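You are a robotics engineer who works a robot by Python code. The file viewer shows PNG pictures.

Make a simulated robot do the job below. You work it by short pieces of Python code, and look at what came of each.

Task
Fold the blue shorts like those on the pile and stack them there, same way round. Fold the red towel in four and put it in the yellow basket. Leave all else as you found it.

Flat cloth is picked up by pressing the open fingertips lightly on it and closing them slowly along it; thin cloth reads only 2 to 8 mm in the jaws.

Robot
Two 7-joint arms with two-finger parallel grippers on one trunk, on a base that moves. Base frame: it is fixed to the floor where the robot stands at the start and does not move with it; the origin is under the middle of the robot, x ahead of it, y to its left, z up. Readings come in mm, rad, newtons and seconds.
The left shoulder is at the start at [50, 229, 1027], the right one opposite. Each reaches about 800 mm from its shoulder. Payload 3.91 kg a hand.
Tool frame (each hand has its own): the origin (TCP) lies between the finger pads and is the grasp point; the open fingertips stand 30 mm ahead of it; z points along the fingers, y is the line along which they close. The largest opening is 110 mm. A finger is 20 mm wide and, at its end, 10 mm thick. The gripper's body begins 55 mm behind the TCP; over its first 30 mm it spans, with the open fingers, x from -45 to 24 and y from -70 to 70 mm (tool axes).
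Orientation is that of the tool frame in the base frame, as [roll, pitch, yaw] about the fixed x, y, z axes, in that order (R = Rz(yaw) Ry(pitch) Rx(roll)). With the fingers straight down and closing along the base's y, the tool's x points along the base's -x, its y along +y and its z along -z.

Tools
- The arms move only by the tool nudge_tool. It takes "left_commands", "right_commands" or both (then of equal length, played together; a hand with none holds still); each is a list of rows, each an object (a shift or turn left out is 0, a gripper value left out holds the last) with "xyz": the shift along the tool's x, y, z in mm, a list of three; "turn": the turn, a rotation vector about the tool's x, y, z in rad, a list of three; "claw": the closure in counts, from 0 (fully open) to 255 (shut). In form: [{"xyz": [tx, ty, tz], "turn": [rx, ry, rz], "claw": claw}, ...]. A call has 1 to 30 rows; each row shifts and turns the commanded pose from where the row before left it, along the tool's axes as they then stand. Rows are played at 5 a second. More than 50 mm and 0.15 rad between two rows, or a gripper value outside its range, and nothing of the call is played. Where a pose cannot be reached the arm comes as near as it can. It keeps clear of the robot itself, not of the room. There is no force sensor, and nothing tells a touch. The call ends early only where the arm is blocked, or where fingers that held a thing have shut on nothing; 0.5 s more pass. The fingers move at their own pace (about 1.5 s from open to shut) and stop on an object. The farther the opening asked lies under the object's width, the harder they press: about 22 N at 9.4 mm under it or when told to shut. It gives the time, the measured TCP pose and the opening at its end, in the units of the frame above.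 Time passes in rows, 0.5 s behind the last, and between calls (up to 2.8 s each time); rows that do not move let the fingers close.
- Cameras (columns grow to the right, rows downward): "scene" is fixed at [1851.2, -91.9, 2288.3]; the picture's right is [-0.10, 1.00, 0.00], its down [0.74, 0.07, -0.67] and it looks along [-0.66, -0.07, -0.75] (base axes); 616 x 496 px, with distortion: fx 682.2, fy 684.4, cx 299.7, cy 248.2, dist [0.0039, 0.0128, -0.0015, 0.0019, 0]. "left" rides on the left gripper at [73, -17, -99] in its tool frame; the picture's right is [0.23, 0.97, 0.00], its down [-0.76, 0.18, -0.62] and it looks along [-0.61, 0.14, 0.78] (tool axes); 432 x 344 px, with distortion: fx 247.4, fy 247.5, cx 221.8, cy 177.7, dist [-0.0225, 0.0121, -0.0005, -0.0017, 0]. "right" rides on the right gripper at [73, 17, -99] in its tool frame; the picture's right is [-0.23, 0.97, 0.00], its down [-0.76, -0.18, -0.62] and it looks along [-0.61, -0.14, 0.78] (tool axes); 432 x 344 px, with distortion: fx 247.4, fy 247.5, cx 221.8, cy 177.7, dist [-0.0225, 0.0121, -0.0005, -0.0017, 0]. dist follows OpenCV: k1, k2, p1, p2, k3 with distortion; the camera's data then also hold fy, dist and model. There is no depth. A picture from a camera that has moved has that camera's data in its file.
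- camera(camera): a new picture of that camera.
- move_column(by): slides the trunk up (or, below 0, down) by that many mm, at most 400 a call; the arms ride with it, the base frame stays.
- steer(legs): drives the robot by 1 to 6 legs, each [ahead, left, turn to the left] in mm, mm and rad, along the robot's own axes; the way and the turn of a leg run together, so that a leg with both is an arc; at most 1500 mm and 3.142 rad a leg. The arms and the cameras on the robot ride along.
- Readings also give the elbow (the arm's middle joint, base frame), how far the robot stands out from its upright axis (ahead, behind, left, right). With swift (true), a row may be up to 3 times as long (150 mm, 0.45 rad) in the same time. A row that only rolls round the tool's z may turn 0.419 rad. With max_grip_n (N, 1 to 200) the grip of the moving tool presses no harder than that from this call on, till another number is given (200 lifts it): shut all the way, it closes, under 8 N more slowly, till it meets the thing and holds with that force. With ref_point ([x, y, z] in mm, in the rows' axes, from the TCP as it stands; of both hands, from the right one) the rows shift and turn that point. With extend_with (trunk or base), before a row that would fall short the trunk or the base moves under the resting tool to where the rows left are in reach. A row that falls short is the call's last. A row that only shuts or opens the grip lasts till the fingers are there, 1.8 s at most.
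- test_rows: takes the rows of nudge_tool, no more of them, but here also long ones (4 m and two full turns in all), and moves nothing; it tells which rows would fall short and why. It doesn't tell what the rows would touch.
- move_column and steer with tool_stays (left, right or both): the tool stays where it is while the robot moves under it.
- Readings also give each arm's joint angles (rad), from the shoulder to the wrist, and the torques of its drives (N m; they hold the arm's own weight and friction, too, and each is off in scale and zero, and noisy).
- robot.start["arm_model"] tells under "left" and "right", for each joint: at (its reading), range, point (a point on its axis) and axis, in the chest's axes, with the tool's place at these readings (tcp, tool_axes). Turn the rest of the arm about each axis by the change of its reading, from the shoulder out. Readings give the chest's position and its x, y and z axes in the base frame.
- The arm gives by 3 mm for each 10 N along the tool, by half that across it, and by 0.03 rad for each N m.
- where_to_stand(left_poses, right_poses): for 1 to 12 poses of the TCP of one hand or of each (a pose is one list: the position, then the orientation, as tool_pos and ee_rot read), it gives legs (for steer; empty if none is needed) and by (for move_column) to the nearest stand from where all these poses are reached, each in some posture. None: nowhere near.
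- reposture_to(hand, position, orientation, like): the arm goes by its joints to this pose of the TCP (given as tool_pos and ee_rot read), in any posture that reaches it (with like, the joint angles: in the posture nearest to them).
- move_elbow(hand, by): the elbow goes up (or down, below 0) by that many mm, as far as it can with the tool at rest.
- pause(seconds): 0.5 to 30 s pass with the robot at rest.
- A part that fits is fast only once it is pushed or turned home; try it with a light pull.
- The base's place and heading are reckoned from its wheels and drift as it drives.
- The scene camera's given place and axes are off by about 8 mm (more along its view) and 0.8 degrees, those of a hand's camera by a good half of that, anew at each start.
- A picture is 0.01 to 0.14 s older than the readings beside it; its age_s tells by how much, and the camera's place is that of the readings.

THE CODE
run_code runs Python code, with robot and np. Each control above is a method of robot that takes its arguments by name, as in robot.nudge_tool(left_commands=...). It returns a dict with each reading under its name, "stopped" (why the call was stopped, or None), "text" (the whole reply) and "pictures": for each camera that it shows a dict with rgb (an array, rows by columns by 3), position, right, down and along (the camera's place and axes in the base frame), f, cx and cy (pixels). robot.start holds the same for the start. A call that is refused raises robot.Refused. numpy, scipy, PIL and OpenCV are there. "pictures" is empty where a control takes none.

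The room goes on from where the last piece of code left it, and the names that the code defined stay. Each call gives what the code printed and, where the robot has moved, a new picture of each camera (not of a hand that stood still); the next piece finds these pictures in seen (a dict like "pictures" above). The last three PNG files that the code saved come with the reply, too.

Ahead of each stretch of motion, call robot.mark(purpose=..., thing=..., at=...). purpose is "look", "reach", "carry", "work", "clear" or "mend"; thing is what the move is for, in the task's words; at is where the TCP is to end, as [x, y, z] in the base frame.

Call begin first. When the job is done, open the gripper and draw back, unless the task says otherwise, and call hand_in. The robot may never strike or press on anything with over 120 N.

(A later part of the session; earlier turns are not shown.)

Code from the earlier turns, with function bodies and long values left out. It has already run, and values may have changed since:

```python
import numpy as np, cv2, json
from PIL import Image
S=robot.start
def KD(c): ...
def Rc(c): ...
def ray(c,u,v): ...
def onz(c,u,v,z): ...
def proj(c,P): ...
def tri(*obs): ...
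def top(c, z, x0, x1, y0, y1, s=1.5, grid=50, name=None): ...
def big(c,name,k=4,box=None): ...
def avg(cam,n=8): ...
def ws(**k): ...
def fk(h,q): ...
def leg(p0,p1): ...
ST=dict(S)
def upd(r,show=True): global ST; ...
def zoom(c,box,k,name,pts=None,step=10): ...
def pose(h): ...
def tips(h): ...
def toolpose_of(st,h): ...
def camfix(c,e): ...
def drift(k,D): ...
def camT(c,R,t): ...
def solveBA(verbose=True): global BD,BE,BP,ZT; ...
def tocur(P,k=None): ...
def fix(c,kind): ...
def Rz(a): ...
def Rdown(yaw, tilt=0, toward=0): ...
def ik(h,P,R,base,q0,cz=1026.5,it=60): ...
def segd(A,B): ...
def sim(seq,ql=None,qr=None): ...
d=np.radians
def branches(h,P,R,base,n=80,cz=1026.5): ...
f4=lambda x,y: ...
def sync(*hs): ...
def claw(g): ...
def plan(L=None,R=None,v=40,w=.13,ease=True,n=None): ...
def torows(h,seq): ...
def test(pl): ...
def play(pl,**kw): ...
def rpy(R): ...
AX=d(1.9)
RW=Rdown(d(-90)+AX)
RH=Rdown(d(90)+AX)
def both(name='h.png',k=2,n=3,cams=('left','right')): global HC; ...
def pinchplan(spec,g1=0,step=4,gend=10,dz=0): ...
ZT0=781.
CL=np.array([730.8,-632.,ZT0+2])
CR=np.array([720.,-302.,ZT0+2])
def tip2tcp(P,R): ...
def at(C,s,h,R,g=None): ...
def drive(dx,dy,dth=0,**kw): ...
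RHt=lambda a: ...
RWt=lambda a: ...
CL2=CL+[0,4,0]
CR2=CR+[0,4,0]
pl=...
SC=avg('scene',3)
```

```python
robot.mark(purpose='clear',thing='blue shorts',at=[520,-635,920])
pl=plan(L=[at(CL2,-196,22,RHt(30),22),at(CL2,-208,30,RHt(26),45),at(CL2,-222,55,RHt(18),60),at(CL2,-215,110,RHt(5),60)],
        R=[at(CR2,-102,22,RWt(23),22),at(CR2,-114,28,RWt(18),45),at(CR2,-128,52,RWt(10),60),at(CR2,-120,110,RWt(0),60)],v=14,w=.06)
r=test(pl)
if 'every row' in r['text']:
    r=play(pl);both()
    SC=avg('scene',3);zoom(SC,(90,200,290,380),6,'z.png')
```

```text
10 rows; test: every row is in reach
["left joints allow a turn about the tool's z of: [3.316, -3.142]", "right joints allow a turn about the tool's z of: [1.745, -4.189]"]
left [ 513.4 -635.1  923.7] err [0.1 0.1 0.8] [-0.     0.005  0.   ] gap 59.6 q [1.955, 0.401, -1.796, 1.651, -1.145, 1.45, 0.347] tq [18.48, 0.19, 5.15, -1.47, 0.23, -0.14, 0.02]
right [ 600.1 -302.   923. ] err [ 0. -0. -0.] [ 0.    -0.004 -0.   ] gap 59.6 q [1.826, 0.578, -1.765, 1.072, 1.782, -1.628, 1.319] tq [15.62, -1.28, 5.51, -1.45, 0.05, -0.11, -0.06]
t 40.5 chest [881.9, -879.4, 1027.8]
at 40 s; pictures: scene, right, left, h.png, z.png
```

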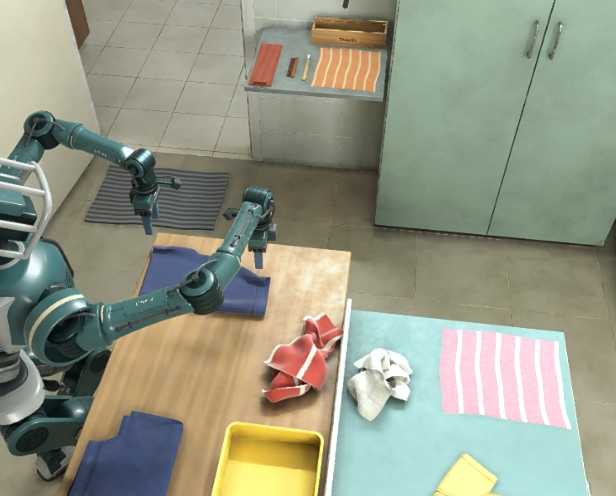

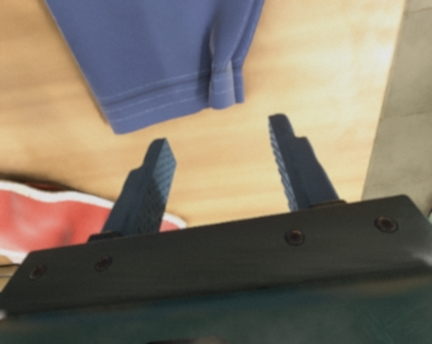

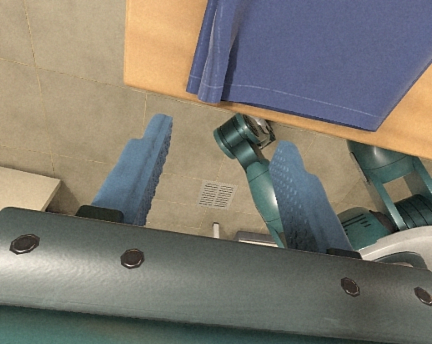

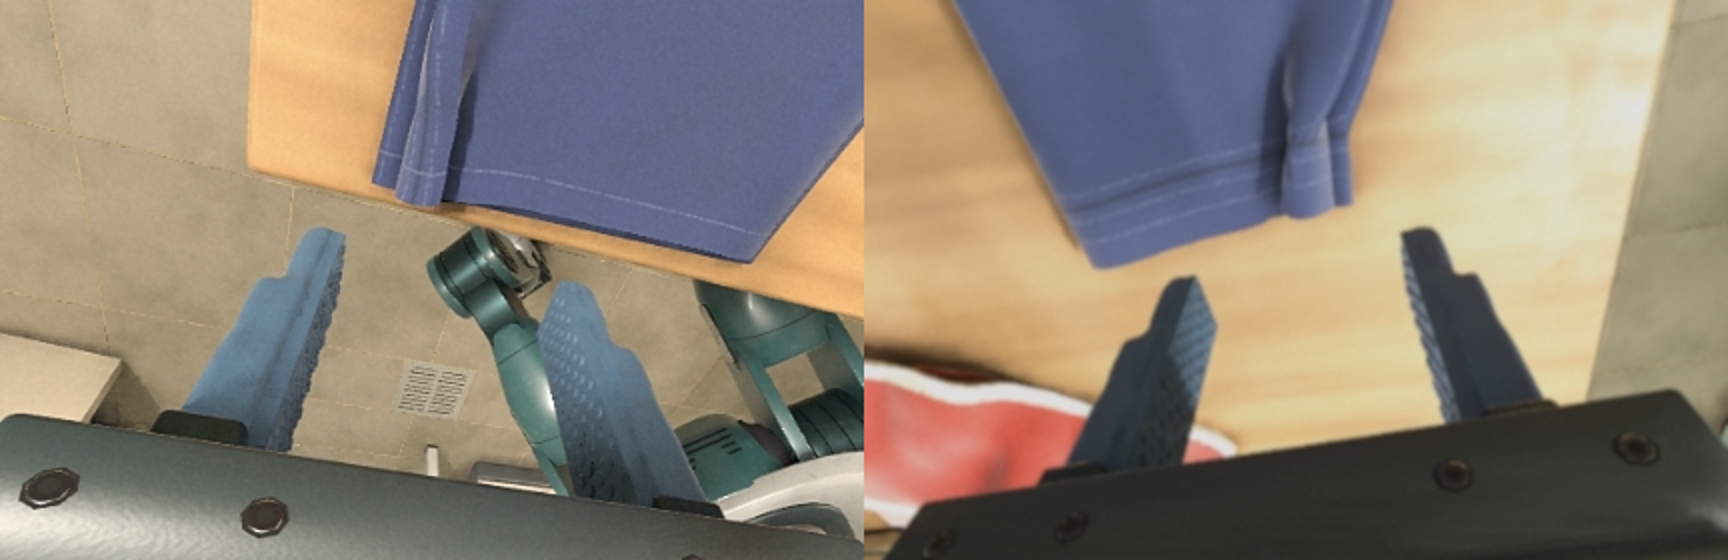

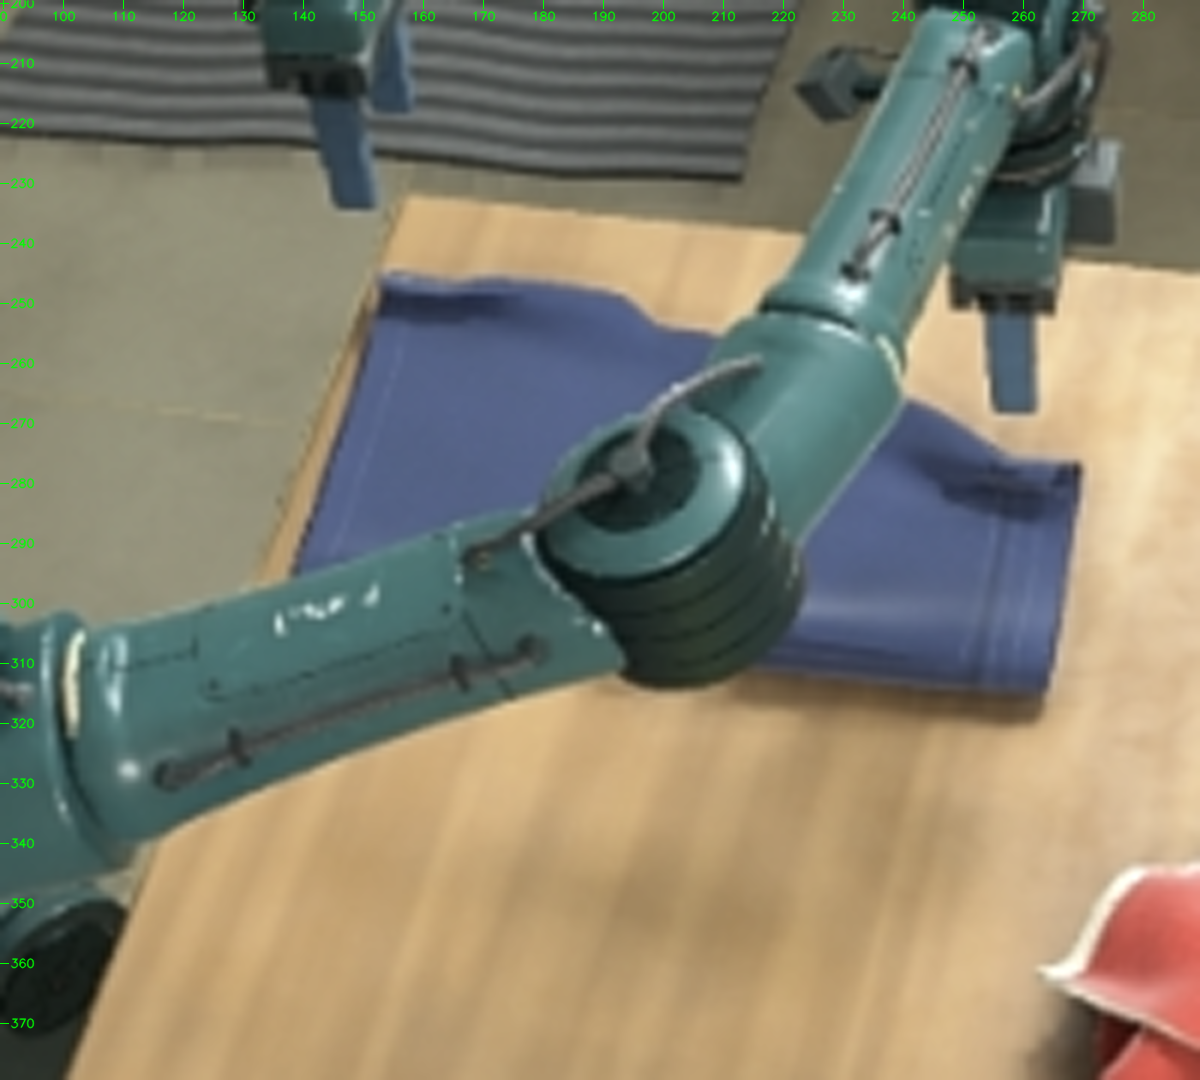

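```python
HC={h:avg(h,8) for h in ('left','right')}
a=cv2.resize(HC['left']['rgb'][0:140,160:300],None,fx=6,fy=6,interpolation=cv2.INTER_CUBIC);b=cv2.resize(HC['right']['rgb'][0:140,140:280],None,fx=6,fy=6,interpolation=cv2.INTER_CUBIC)
Image.fromarray(np.clip(np.concatenate([a,b],1)*1.3,0,255).astype(np.uint8)).save('h.png')
a=top(fix(HC['left'],'left'),ZT0+8,420,780,-700,-500,3.5,grid=20);b=top(fix(HC['right'],'right'),ZT0+8,420,780,-450,-250,3.5,grid=20)
Image.fromarray(np.concatenate([b,a],1)).save('t.png')
```

```text
at 40 s; pictures: h.png, t.png
```

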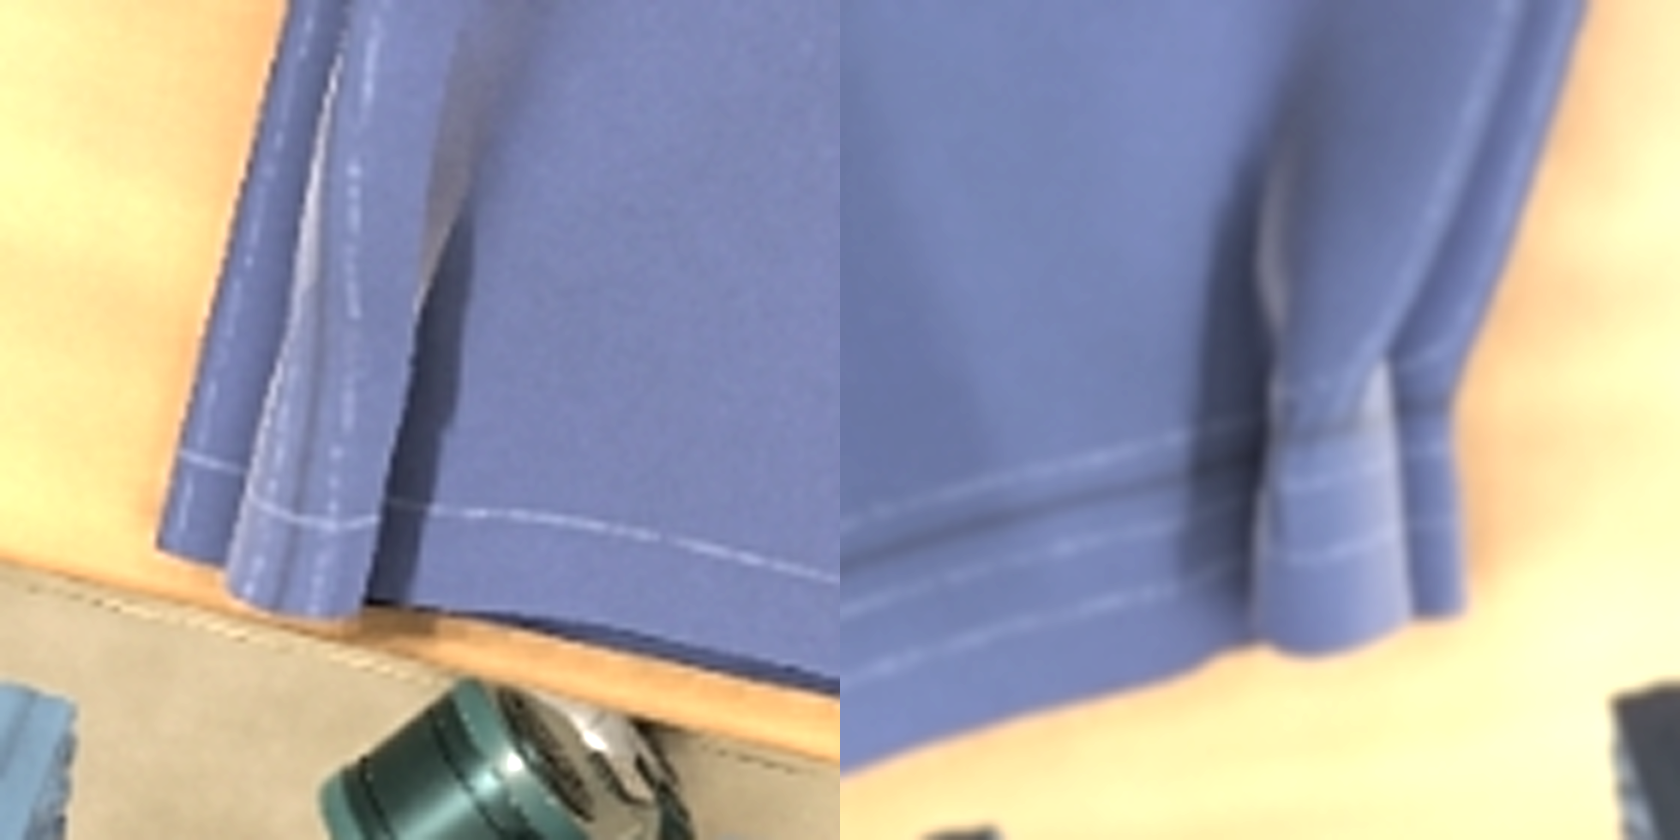

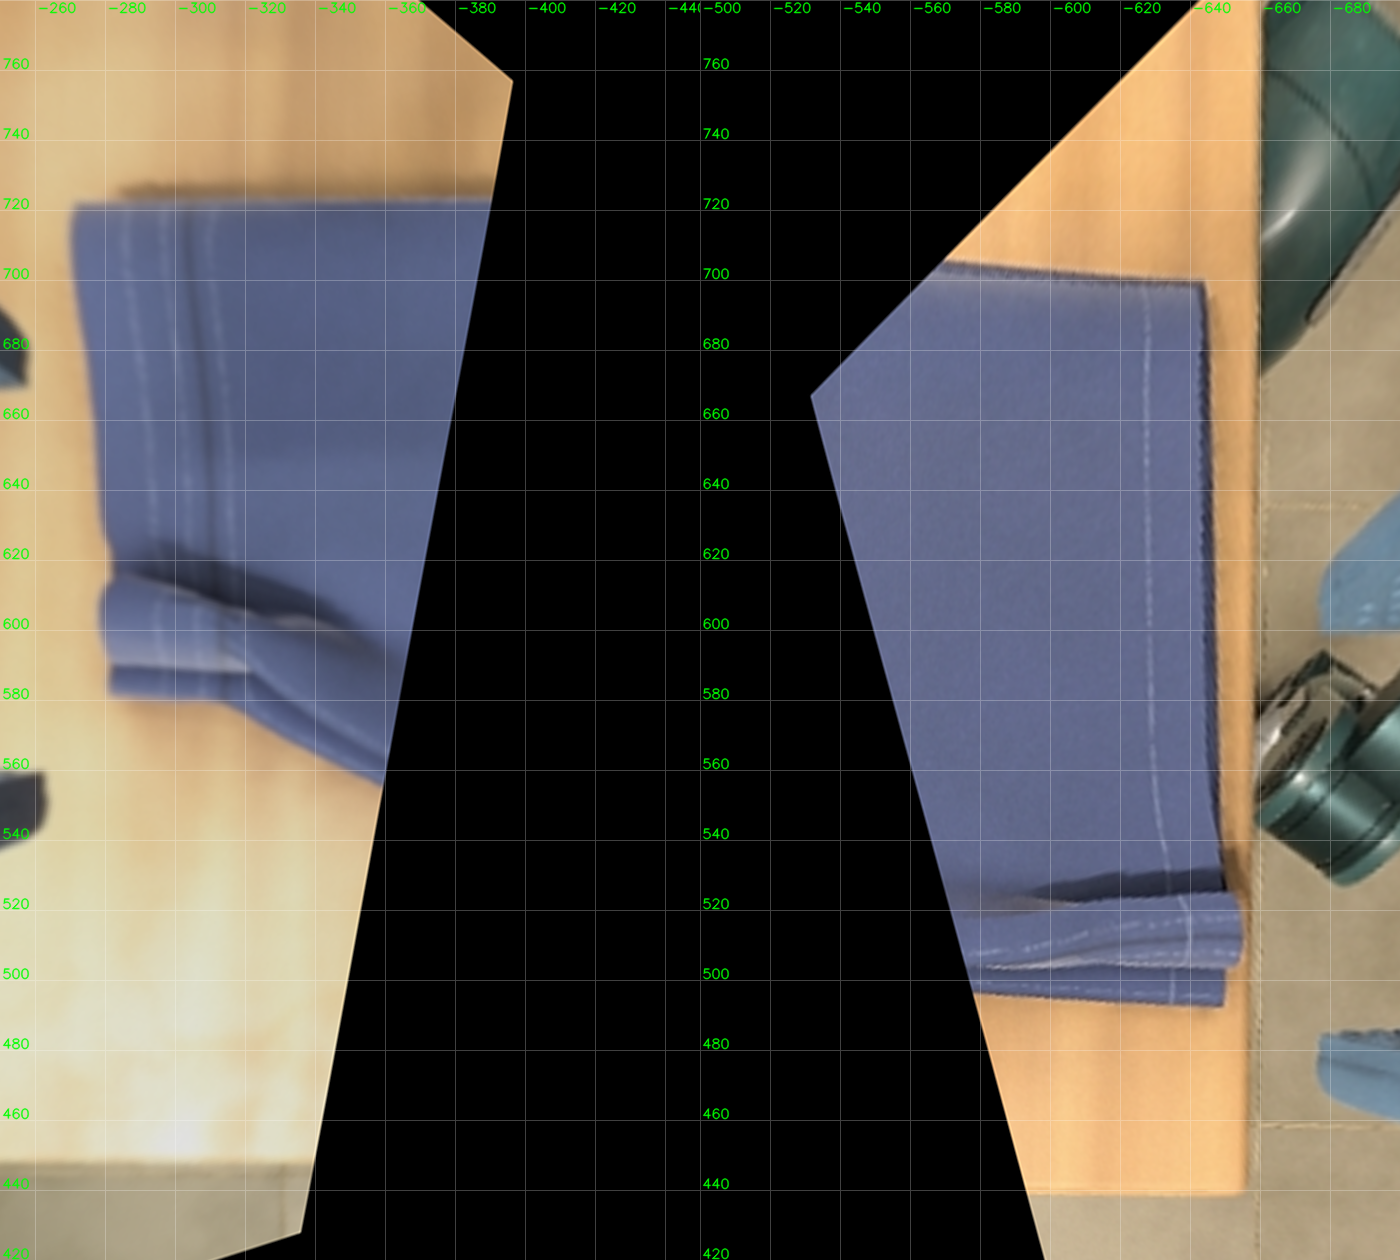

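```python
robot.mark(purpose='work',thing='blue shorts',at=[470,-630,817])
pl=plan(L=[([512,-631,850],RH,60),([503,-631,826],RH,60),([484,-631,822],RH,60),([469,-631,821],RH,60)],
        R=[([602,-300,850],RW,60),([594,-300,828],RW,60),([574,-300,824],RW,60),([558,-300,823],RW,60)],v=16)
for h,z in (('left',815),('right',817)):
    P,R,g=pl[h][-1];pl[h]+=[(np.r_[P[:2],z],R,g)]*3
r=play(pl);both()
```

```text
["left joints allow a turn about the tool's z of: [3.316, -2.967]", "right joints allow a turn about the tool's z of: [1.745, -4.189]"]
left [ 469.  -630.9  817.5] err [-0.   0.1  2.5] [ 0.    -0.004  0.002] gap 59.6 q [1.803, 0.387, -1.948, 1.597, -1.351, 1.283, 0.298] tq [17.55, 0.7, 3.73, -0.62, 0.01, -0.08, -0.09]
right [ 558.3 -300.7  819.1] err [ 0.3 -0.7  2.1] [0.001 0.001 0.004] gap 59.9 q [1.625, 0.428, -1.782, 0.866, 1.73, -1.459, 1.26] tq [15.39, -0.45, 4.04, -0.94, -0.1, 0.27, -0.05]
t 43.1 chest [882.2, -879.7, 1027.4]
at 43 s; pictures: scene, right, left, h.png
```

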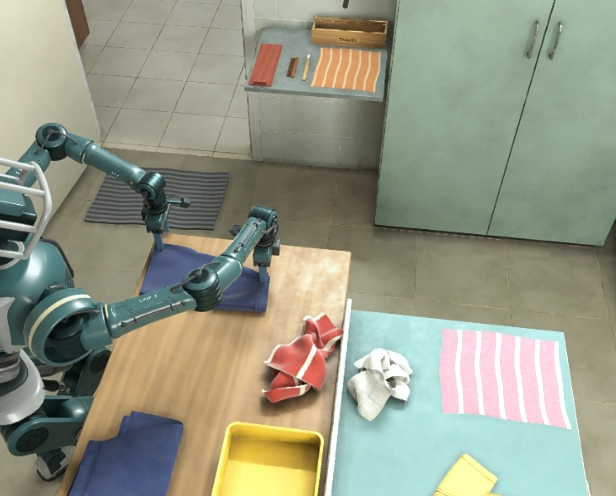

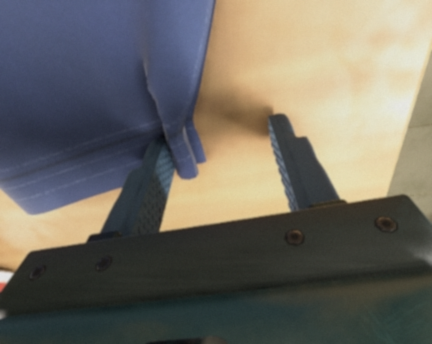

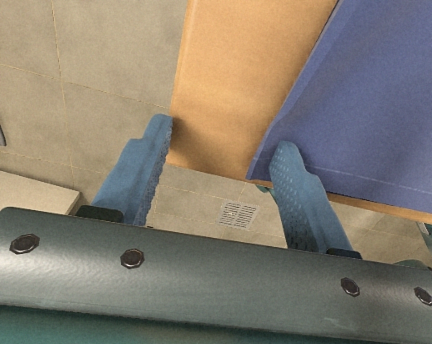

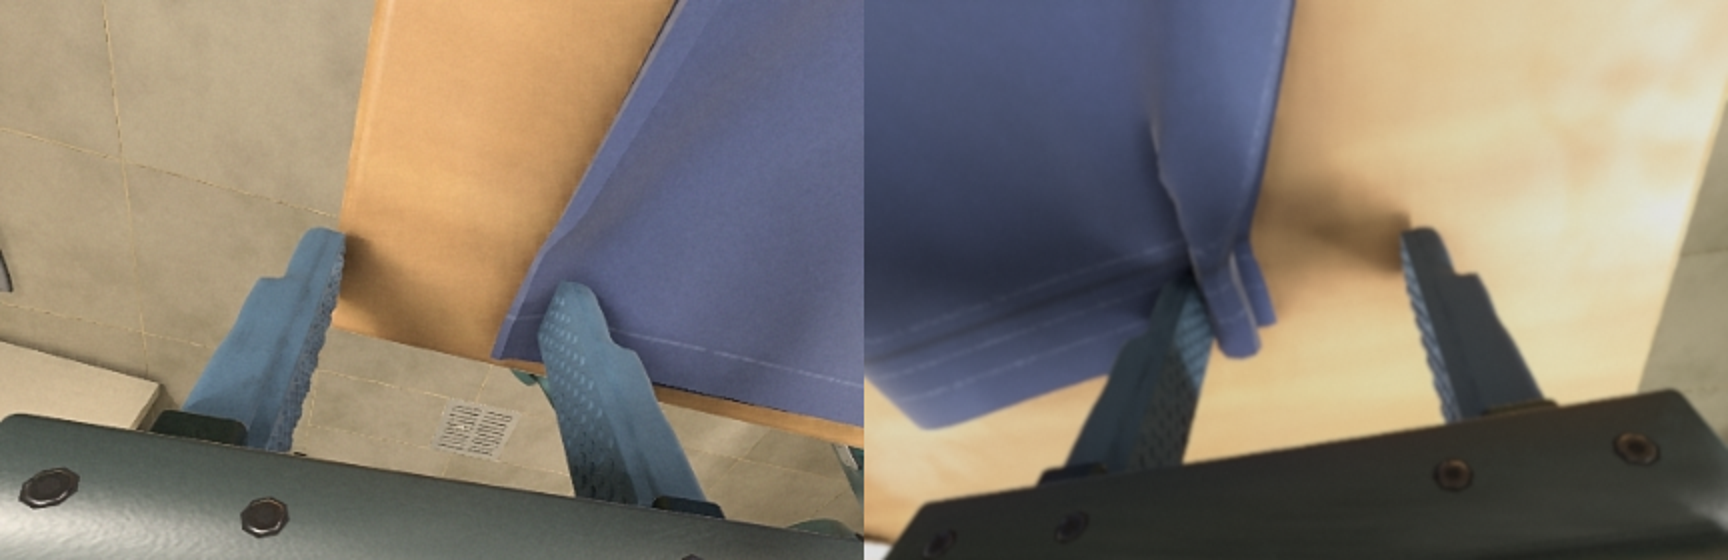

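```python
robot.mark(purpose='work',thing='blue shorts',at=[541,-299,817])
pl=plan(L=[([472,-631,845],RH,60),([485,-635,875],RH,60),([505,-640,900],RH,60),([520,-645,915],RH,60)],
        R=[([557,-298,838],RW,60),([549,-298,836],RW,60),([543,-298,826],RW,60),([541,-298,817],RW,60)],v=14)
for h in pl: pl[h]+=[pl[h][-1]]*2
r=play(pl);both()
```

```text
["left joints allow a turn about the tool's z of: [3.491, -2.967]", "right joints allow a turn about the tool's z of: [1.745, -4.189]"]
left [ 519.8 -645.2  916. ] err [-0.2 -0.2  1. ] [-0.003 -0.001  0.002] gap 59.6 q [1.979, 0.398, -1.82, 1.737, -1.211, 1.436, 0.428] tq [18.39, 0.0, 4.69, -1.52, 0.22, -0.14, -0.08]
right [ 541.3 -298.   819.6] err [0.3 0.  2.6] [ 0.001 -0.002  0.002] gap 59.9 q [1.616, 0.34, -1.796, 0.721, 1.756, -1.466, 1.203] tq [15.68, -0.6, 3.57, -1.15, 0.02, 0.21, -0.02]
t 45.6 chest [881.9, -879.7, 1028.1]
at 46 s; pictures: scene, right, left, h.png
```

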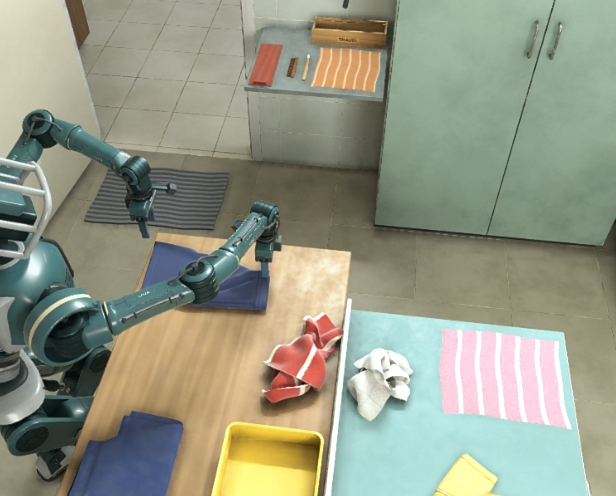

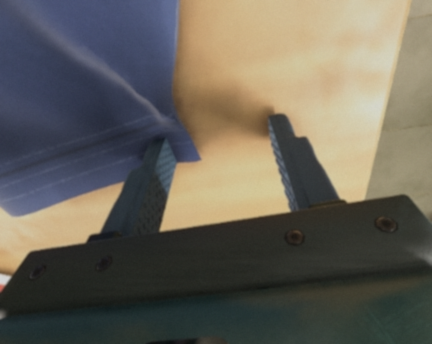

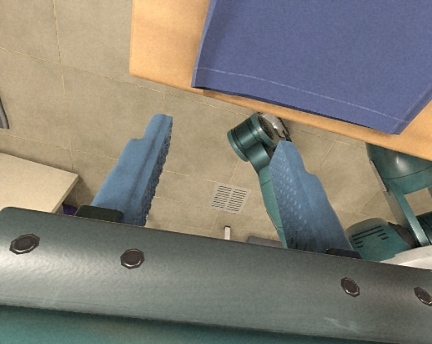

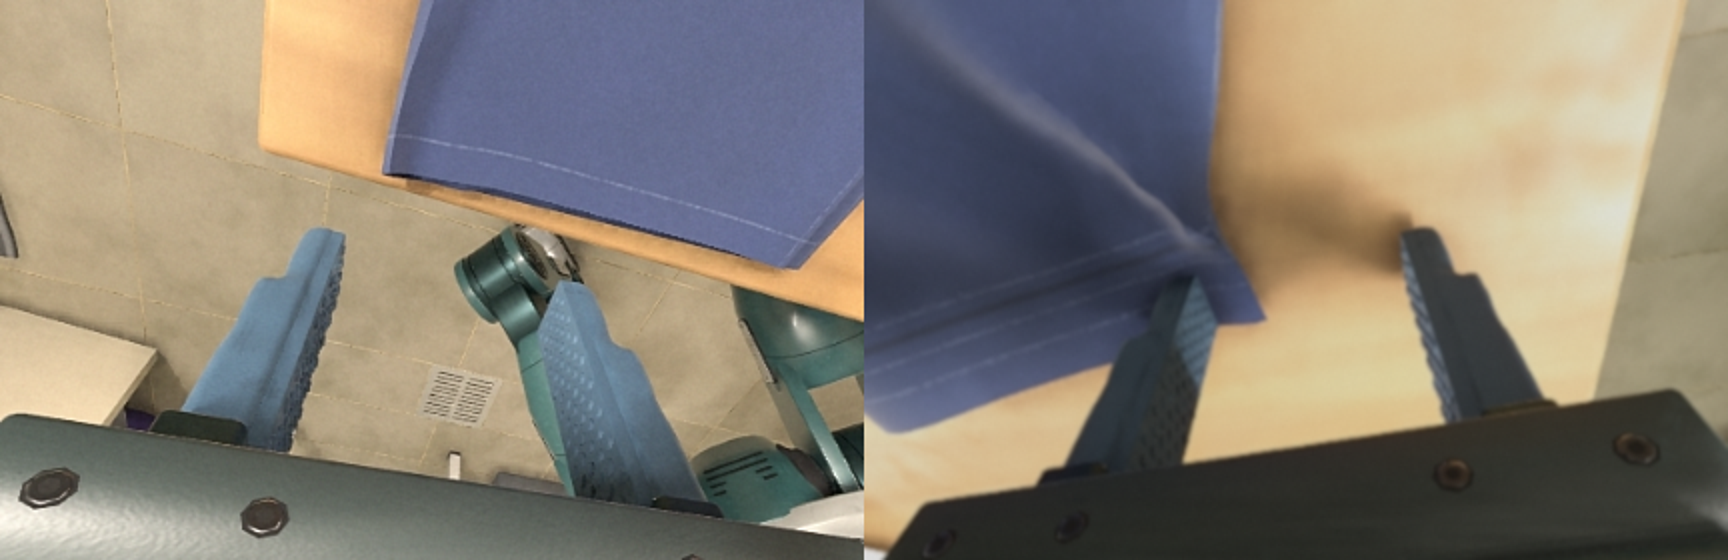

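```python
AX2=d(4.0)
RB=lambda a,ax=None:Rdown(AX2 if ax is None else ax,d(a),d(90)+(AX2 if ax is None else ax))   # closing along y; a>0 fingers point to +y
robot.mark(purpose='reach',thing='blue shorts',at=[630,-297,816])
pl=plan(L=[([505,-680,930],RH,60),([450,-770,960],RH,60),([410,-840,980],RH,60)],
        R=[([545,-298,850],Rdown(d(-82)),60),([595,-298,880],Rdown(d(-35)),60),([630,-297,862],RB(-5),58)],v=40)
r=test(pl)
if 'every row' in r['text']:
    r=play(pl);both(cams=('right',),k=3)
    top(fix(HC['right'],'right'),ZT0+8,480,760,-420,-200,4,grid=20,name='t.png')
    SC=avg('scene',3);zoom(SC,(90,200,290,380),6,'z.png')
```

```text
14 rows; test: every row is in reach
["left joints allow a turn about the tool's z of: [3.142, -2.967]", "right joints allow a turn about the tool's z of: [3.316, -2.618]"]
left [ 410.2 -840.5  980.3] err [ 0.2 -0.5  0.3] [0.002 0.004 0.   ] gap 59.6 q [2.19, 1.075, -1.834, 1.983, -1.196, 1.717, 0.058] tq [12.84, -3.63, 4.71, -1.71, 0.24, -0.16, 0.05]
right [ 629.7 -297.6  862.2] err [-0.3 -0.6  0.2] [-0.003 -0.     0.003] gap 56.6 q [1.689, 0.686, -1.707, 1.148, 1.765, -1.581, -0.316] tq [15.58, -0.1, 5.86, -0.28, 0.01, -0.05, 0.07]
t 49.0 chest [881.7, -879.5, 1027.6]
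at 49 s; pictures: scene, right, left, h.png, t.png, z.png
```

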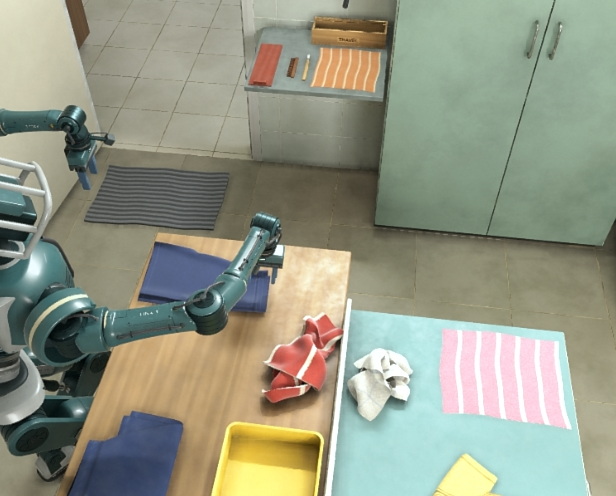

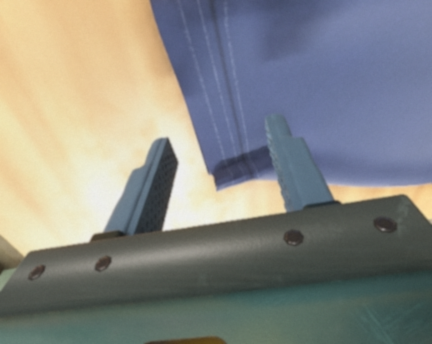

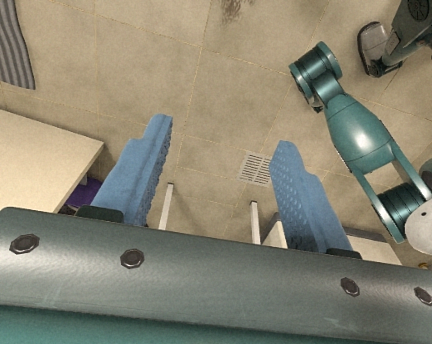

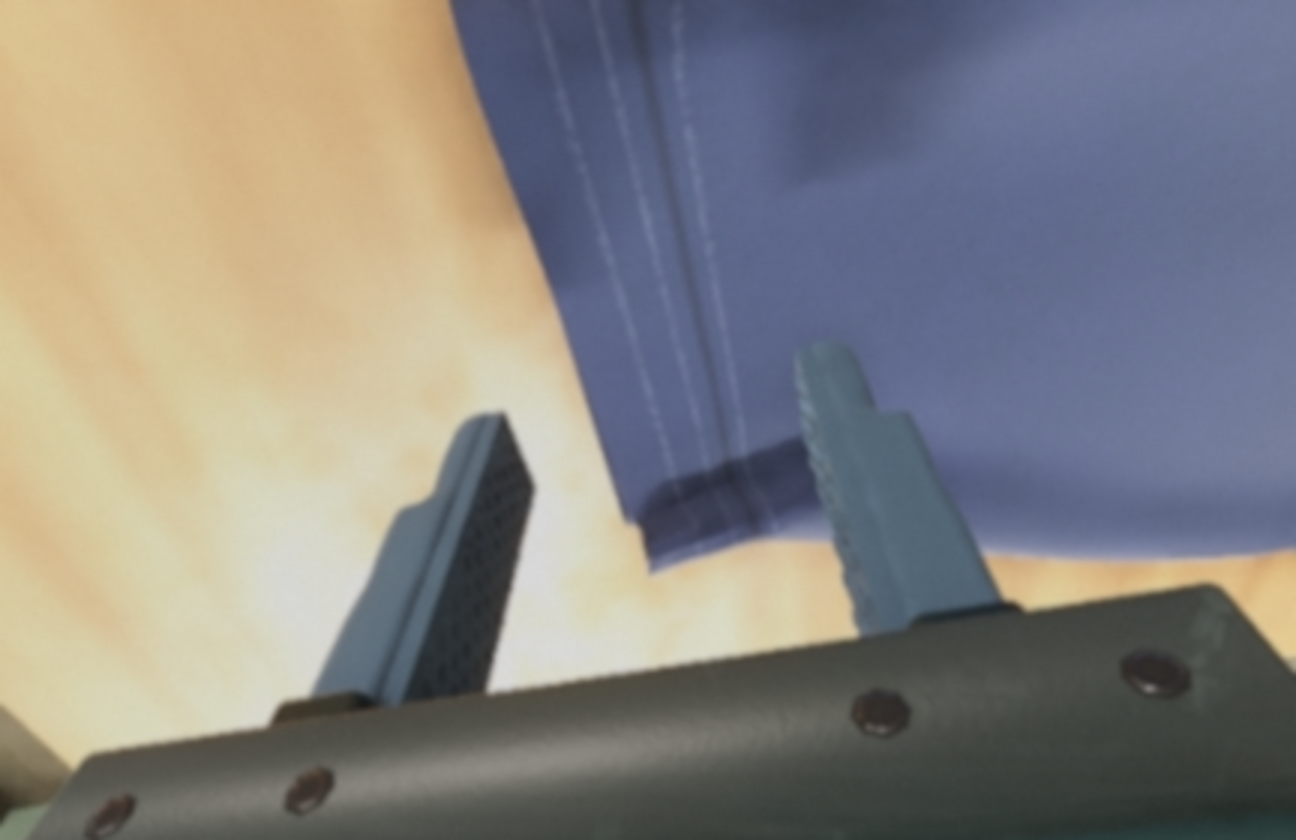

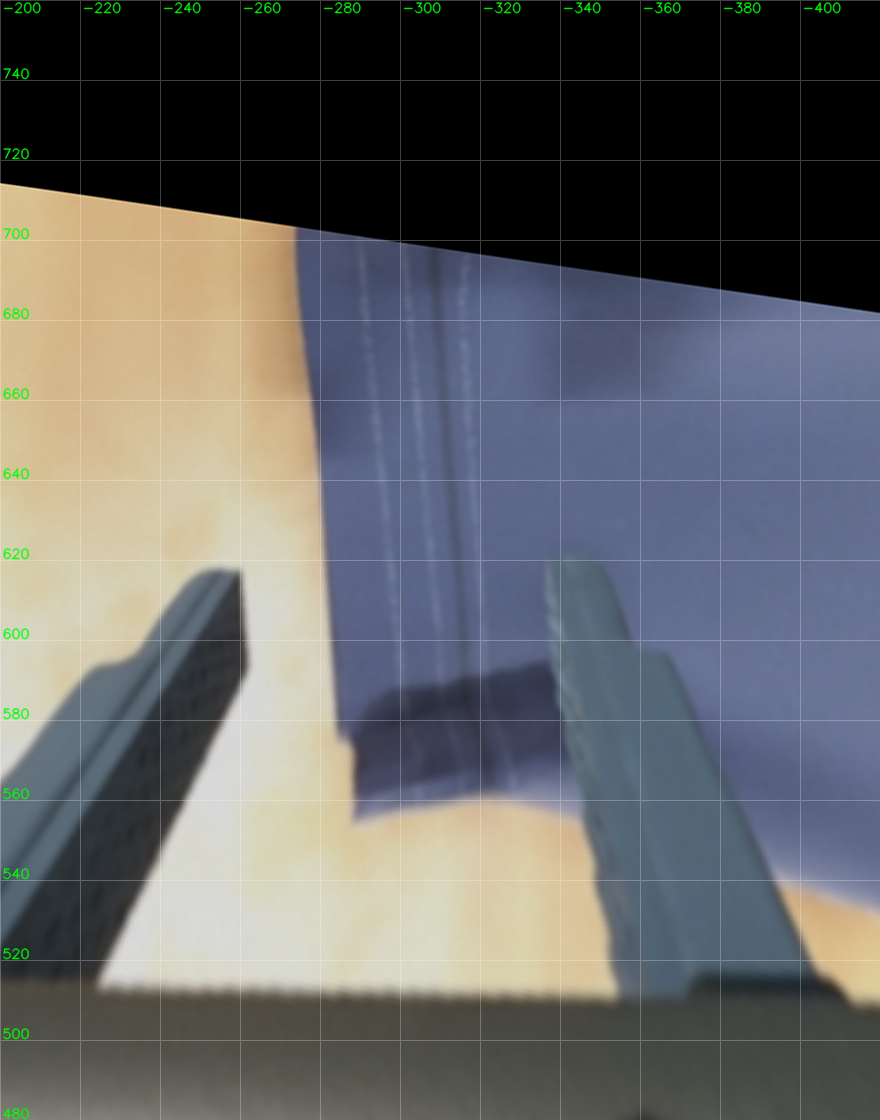

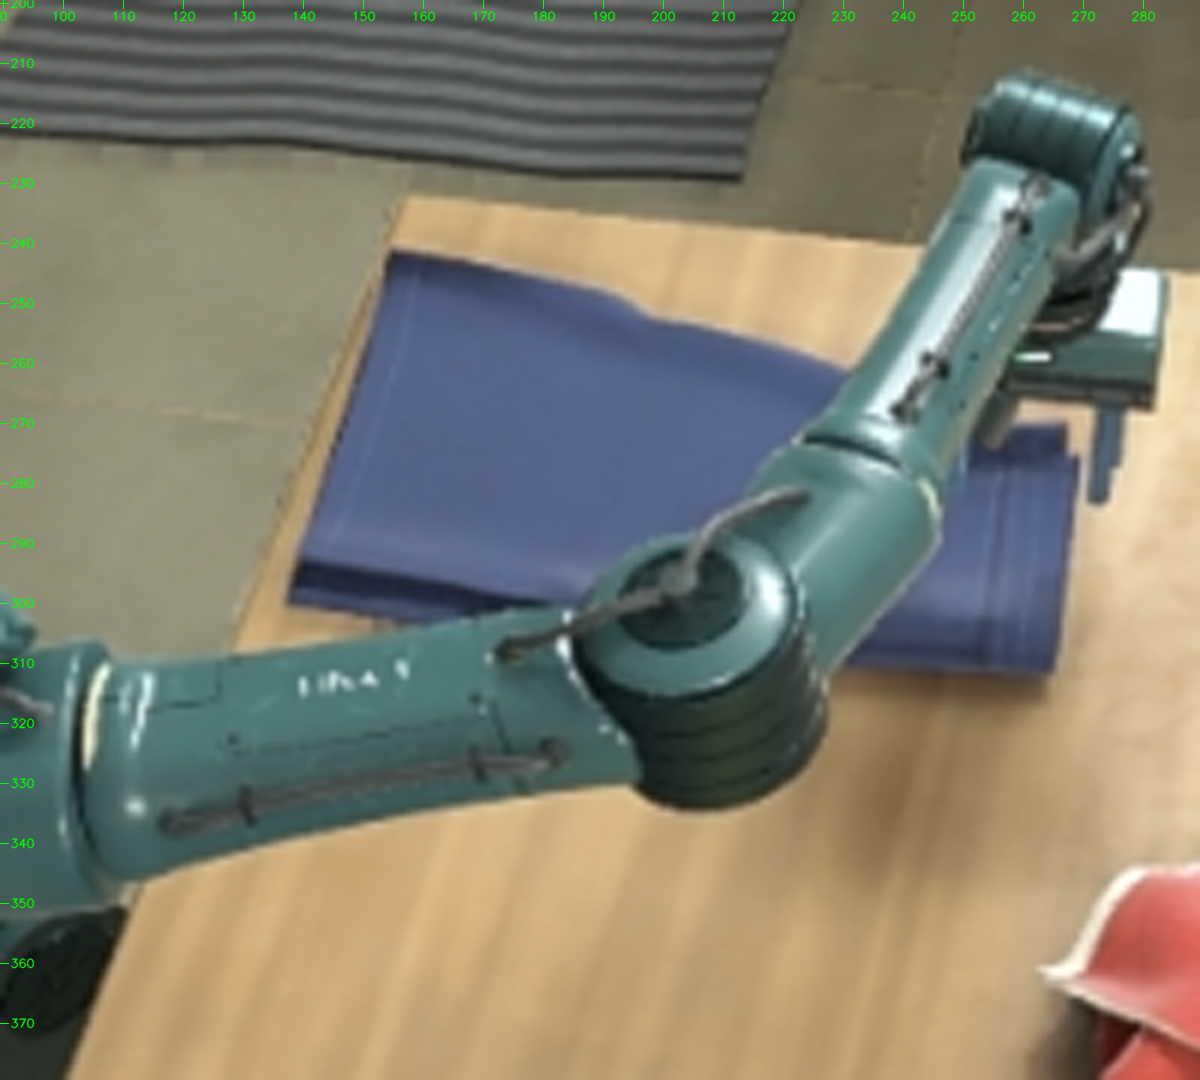

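```python
def tp(x,y,z,R,g=None): return (tip2tcp([x,y,z],R),R,g)
pl=plan(R=[tp(623,-303.5,800,RB(-6.5),58),tp(622.5,-303.5,781.5,RB(-6.5),58)],v=12)
r=play(pl);both(cams=('right',),k=3)
def tipnow(h): p,R=pose(h);return (p+30*R[:,2]).round(1)
print(tipnow('right'))
```

```text
["right joints allow a turn about the tool's z of: [3.316, -2.618]"]
right [ 621.5 -300.8  815.7] err [-0.8 -0.7  4.4] [0.007 0.    0.001] gap 56.2 q [1.625, 0.653, -1.751, 1.108, 1.777, -1.494, -0.333] tq [12.13, 0.04, 4.07, -0.27, 0.01, 0.2, 0.01]
t 50.5 chest [882.0, -880.1, 1025.4]
[ 621.7 -304.   785.9]
at 50 s; pictures: scene, right, h.png
```

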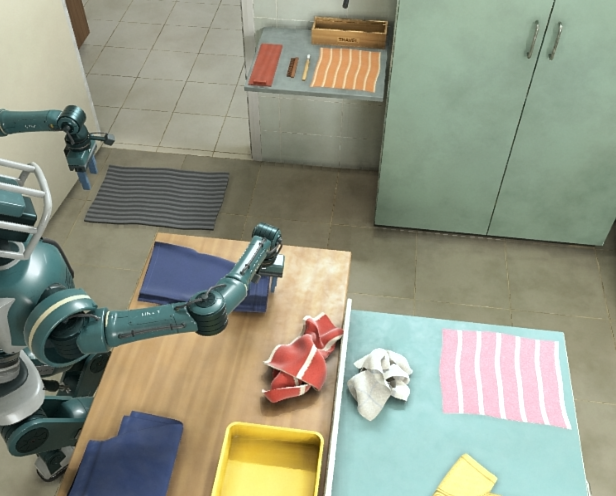

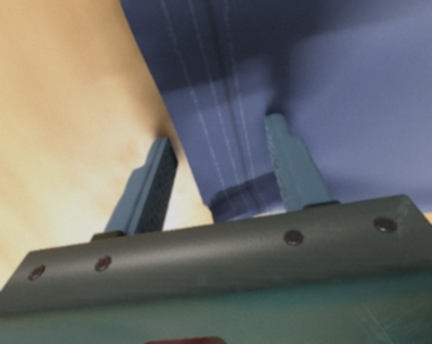

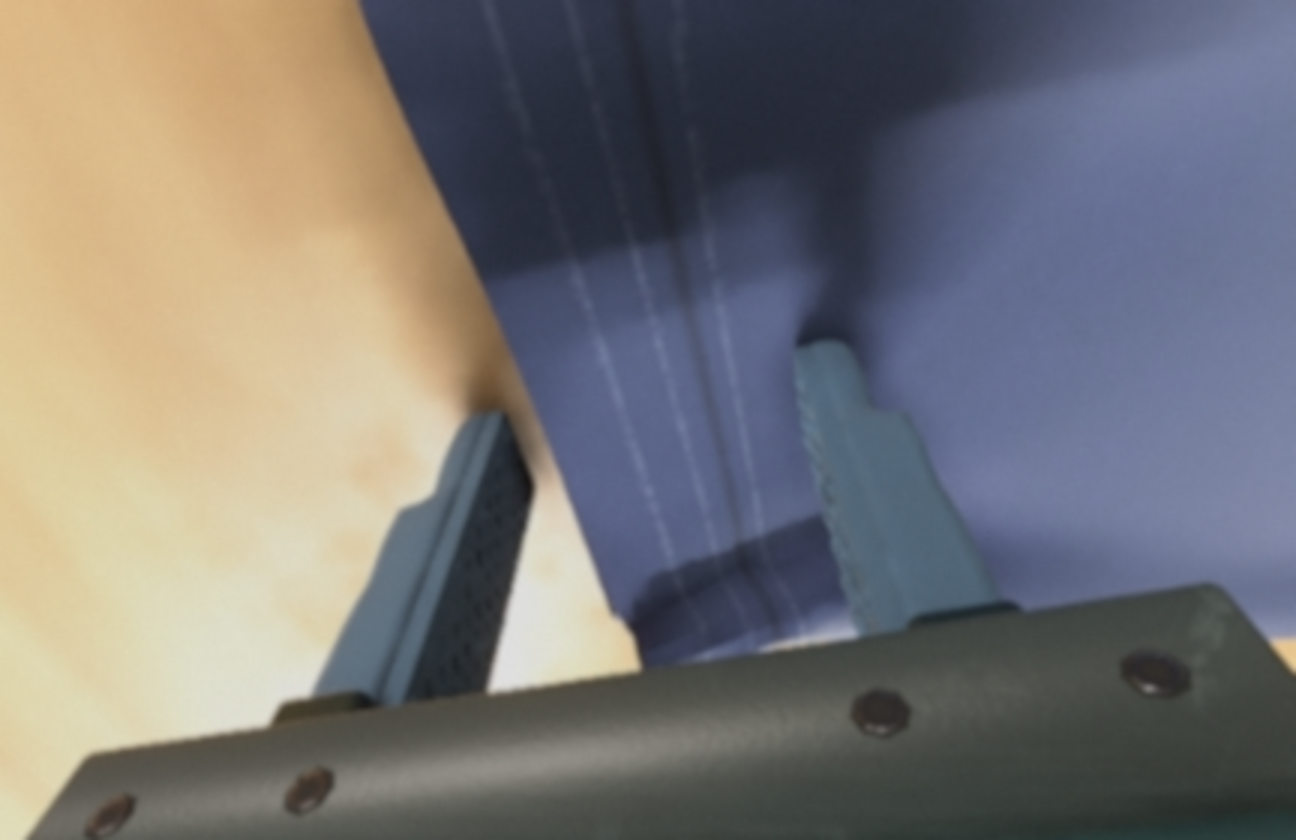

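```python
def udir(a,ax): return np.array([-np.sin(ax)*np.cos(d(a)),np.cos(ax)*np.cos(d(a)),-np.sin(d(a))])
Pi=np.array([622.5,-303.5,0])-29*udir(6.5,AX2);Pi[2]=784.3
def wp(g,a,gc=None): 
    R=RB(-a);return (tip2tcp(Pi+g/2*udir(a,AX2),R),R,g if gc is None else gc)
robot.mark(purpose='work',thing='blue shorts',at=[624,-323,815])
seq=[wp(58,5.2)]+[wp(g,a) for g,a in ((54,5.4),(50,5.7),(46,6.1),(42,6.5),(38,7),(34,7.5),(30,8))]
r=play({'right':seq});both(cams=('right',),k=3);print(tipnow('right'))
```

```text
["right joints allow a turn about the tool's z of: [3.316, -2.618]"]
right [ 622.6 -312.1  814.4] err [-0.6  1.2  2.5] [0.012 0.004 0.002] gap 30.7 q [1.62, 0.668, -1.74, 1.155, 1.785, -1.494, -0.302] tq [12.77, -0.43, 4.74, 0.68, 0.59, -0.35, 0.08]
t 52.5 chest [881.8, -879.4, 1025.2]
[ 622.8 -315.9  784.6]
at 52 s; pictures: scene, right, h.png
```

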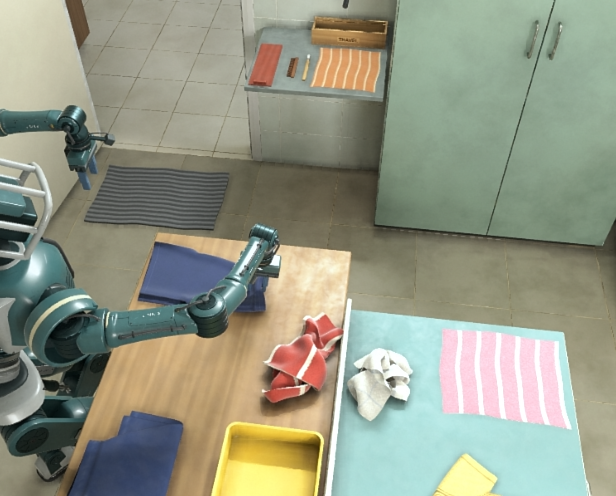

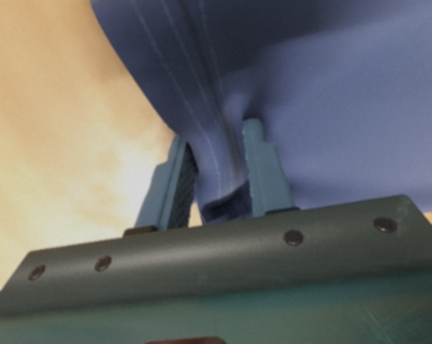

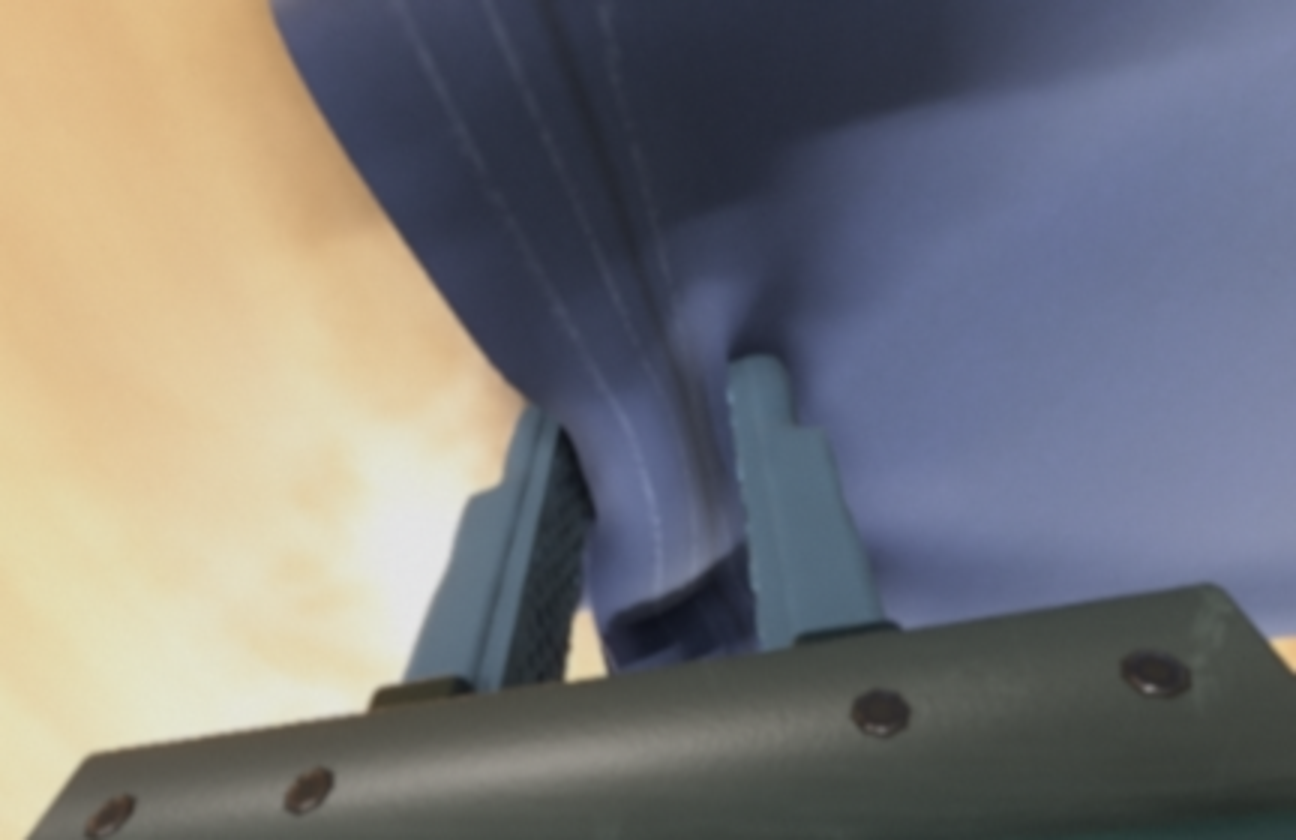

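```python
seq=[wp(g,a) for g,a in ((26,8),(22,8),(18,8),(14,8))]+[wp(11,8,0)]*2
r=play({'right':seq});both(cams=('right',),k=3);print(tipnow('right'))
```

```text
["right joints allow a turn about the tool's z of: [3.316, -2.618]"]
right [ 623.3 -323.2  815.2] err [-0.5 -0.6  2. ] [0.003 0.002 0.002] gap 11.5 q [1.62, 0.679, -1.735, 1.199, 1.787, -1.494, -0.269] tq [13.03, -0.01, 5.19, 0.2, 0.15, 0.01, -0.07]
t 54.1 chest [881.9, -879.4, 1025.1]
[ 623.5 -327.3  785.5]
at 54 s; pictures: scene, right, h.png
```

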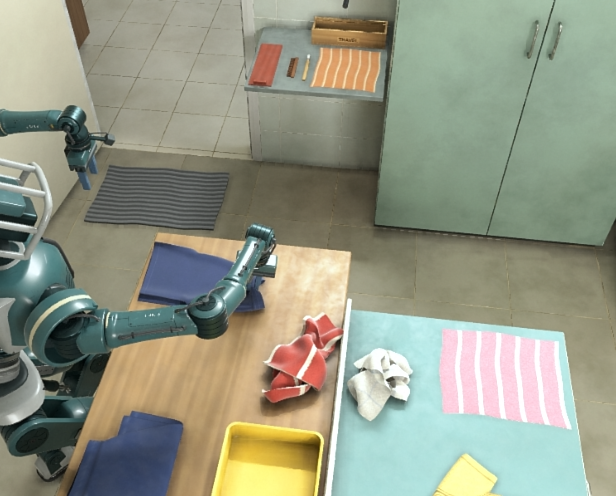

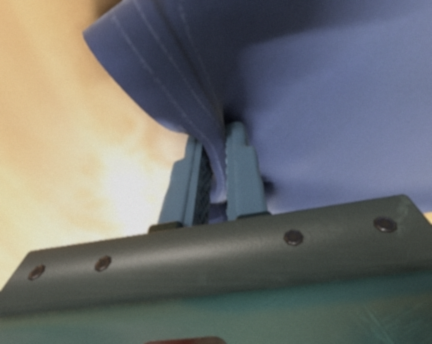

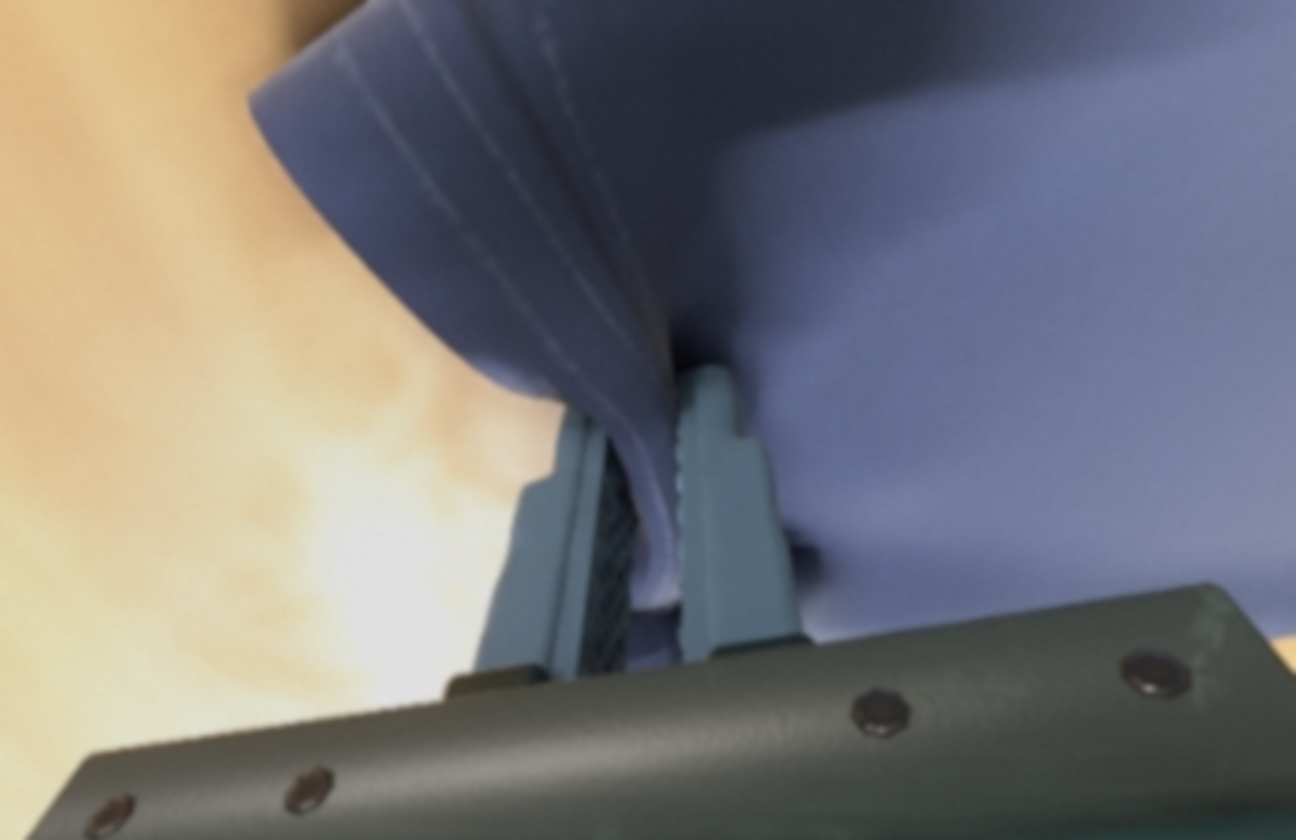

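```python
robot.mark(purpose='carry',thing='blue shorts',at=[1195,-600,1190])
pl=plan(R=[tp(625,-345,830,RB(-4)),tp(629,-405,905,RB(5)),tp(634,-480,965,RB(15))],v=28)
r=test(pl)
if 'every row' in r['text']:
    r=play(pl);both(cams=('right',),k=2)
    SC=avg('scene',3);zoom(SC,(90,170,290,350),6,'z.png')
```

```text
10 rows; test: every row is in reach
["right joints allow a turn about the tool's z of: [2.618, -3.316]"]
right [ 634.7 -488.5  994.8] err [ 0.2 -0.8  0.8] [-0.002  0.002  0.002] gap 7.8 q [2.042, 0.579, -1.656, 1.819, 1.759, -1.758, 0.438] tq [12.45, -0.46, 6.02, -2.62, -0.21, -0.15, -0.1]
t 56.5 chest [881.7, -879.4, 1026.9]
at 57 s; pictures: scene, right, h.png, z.png
```

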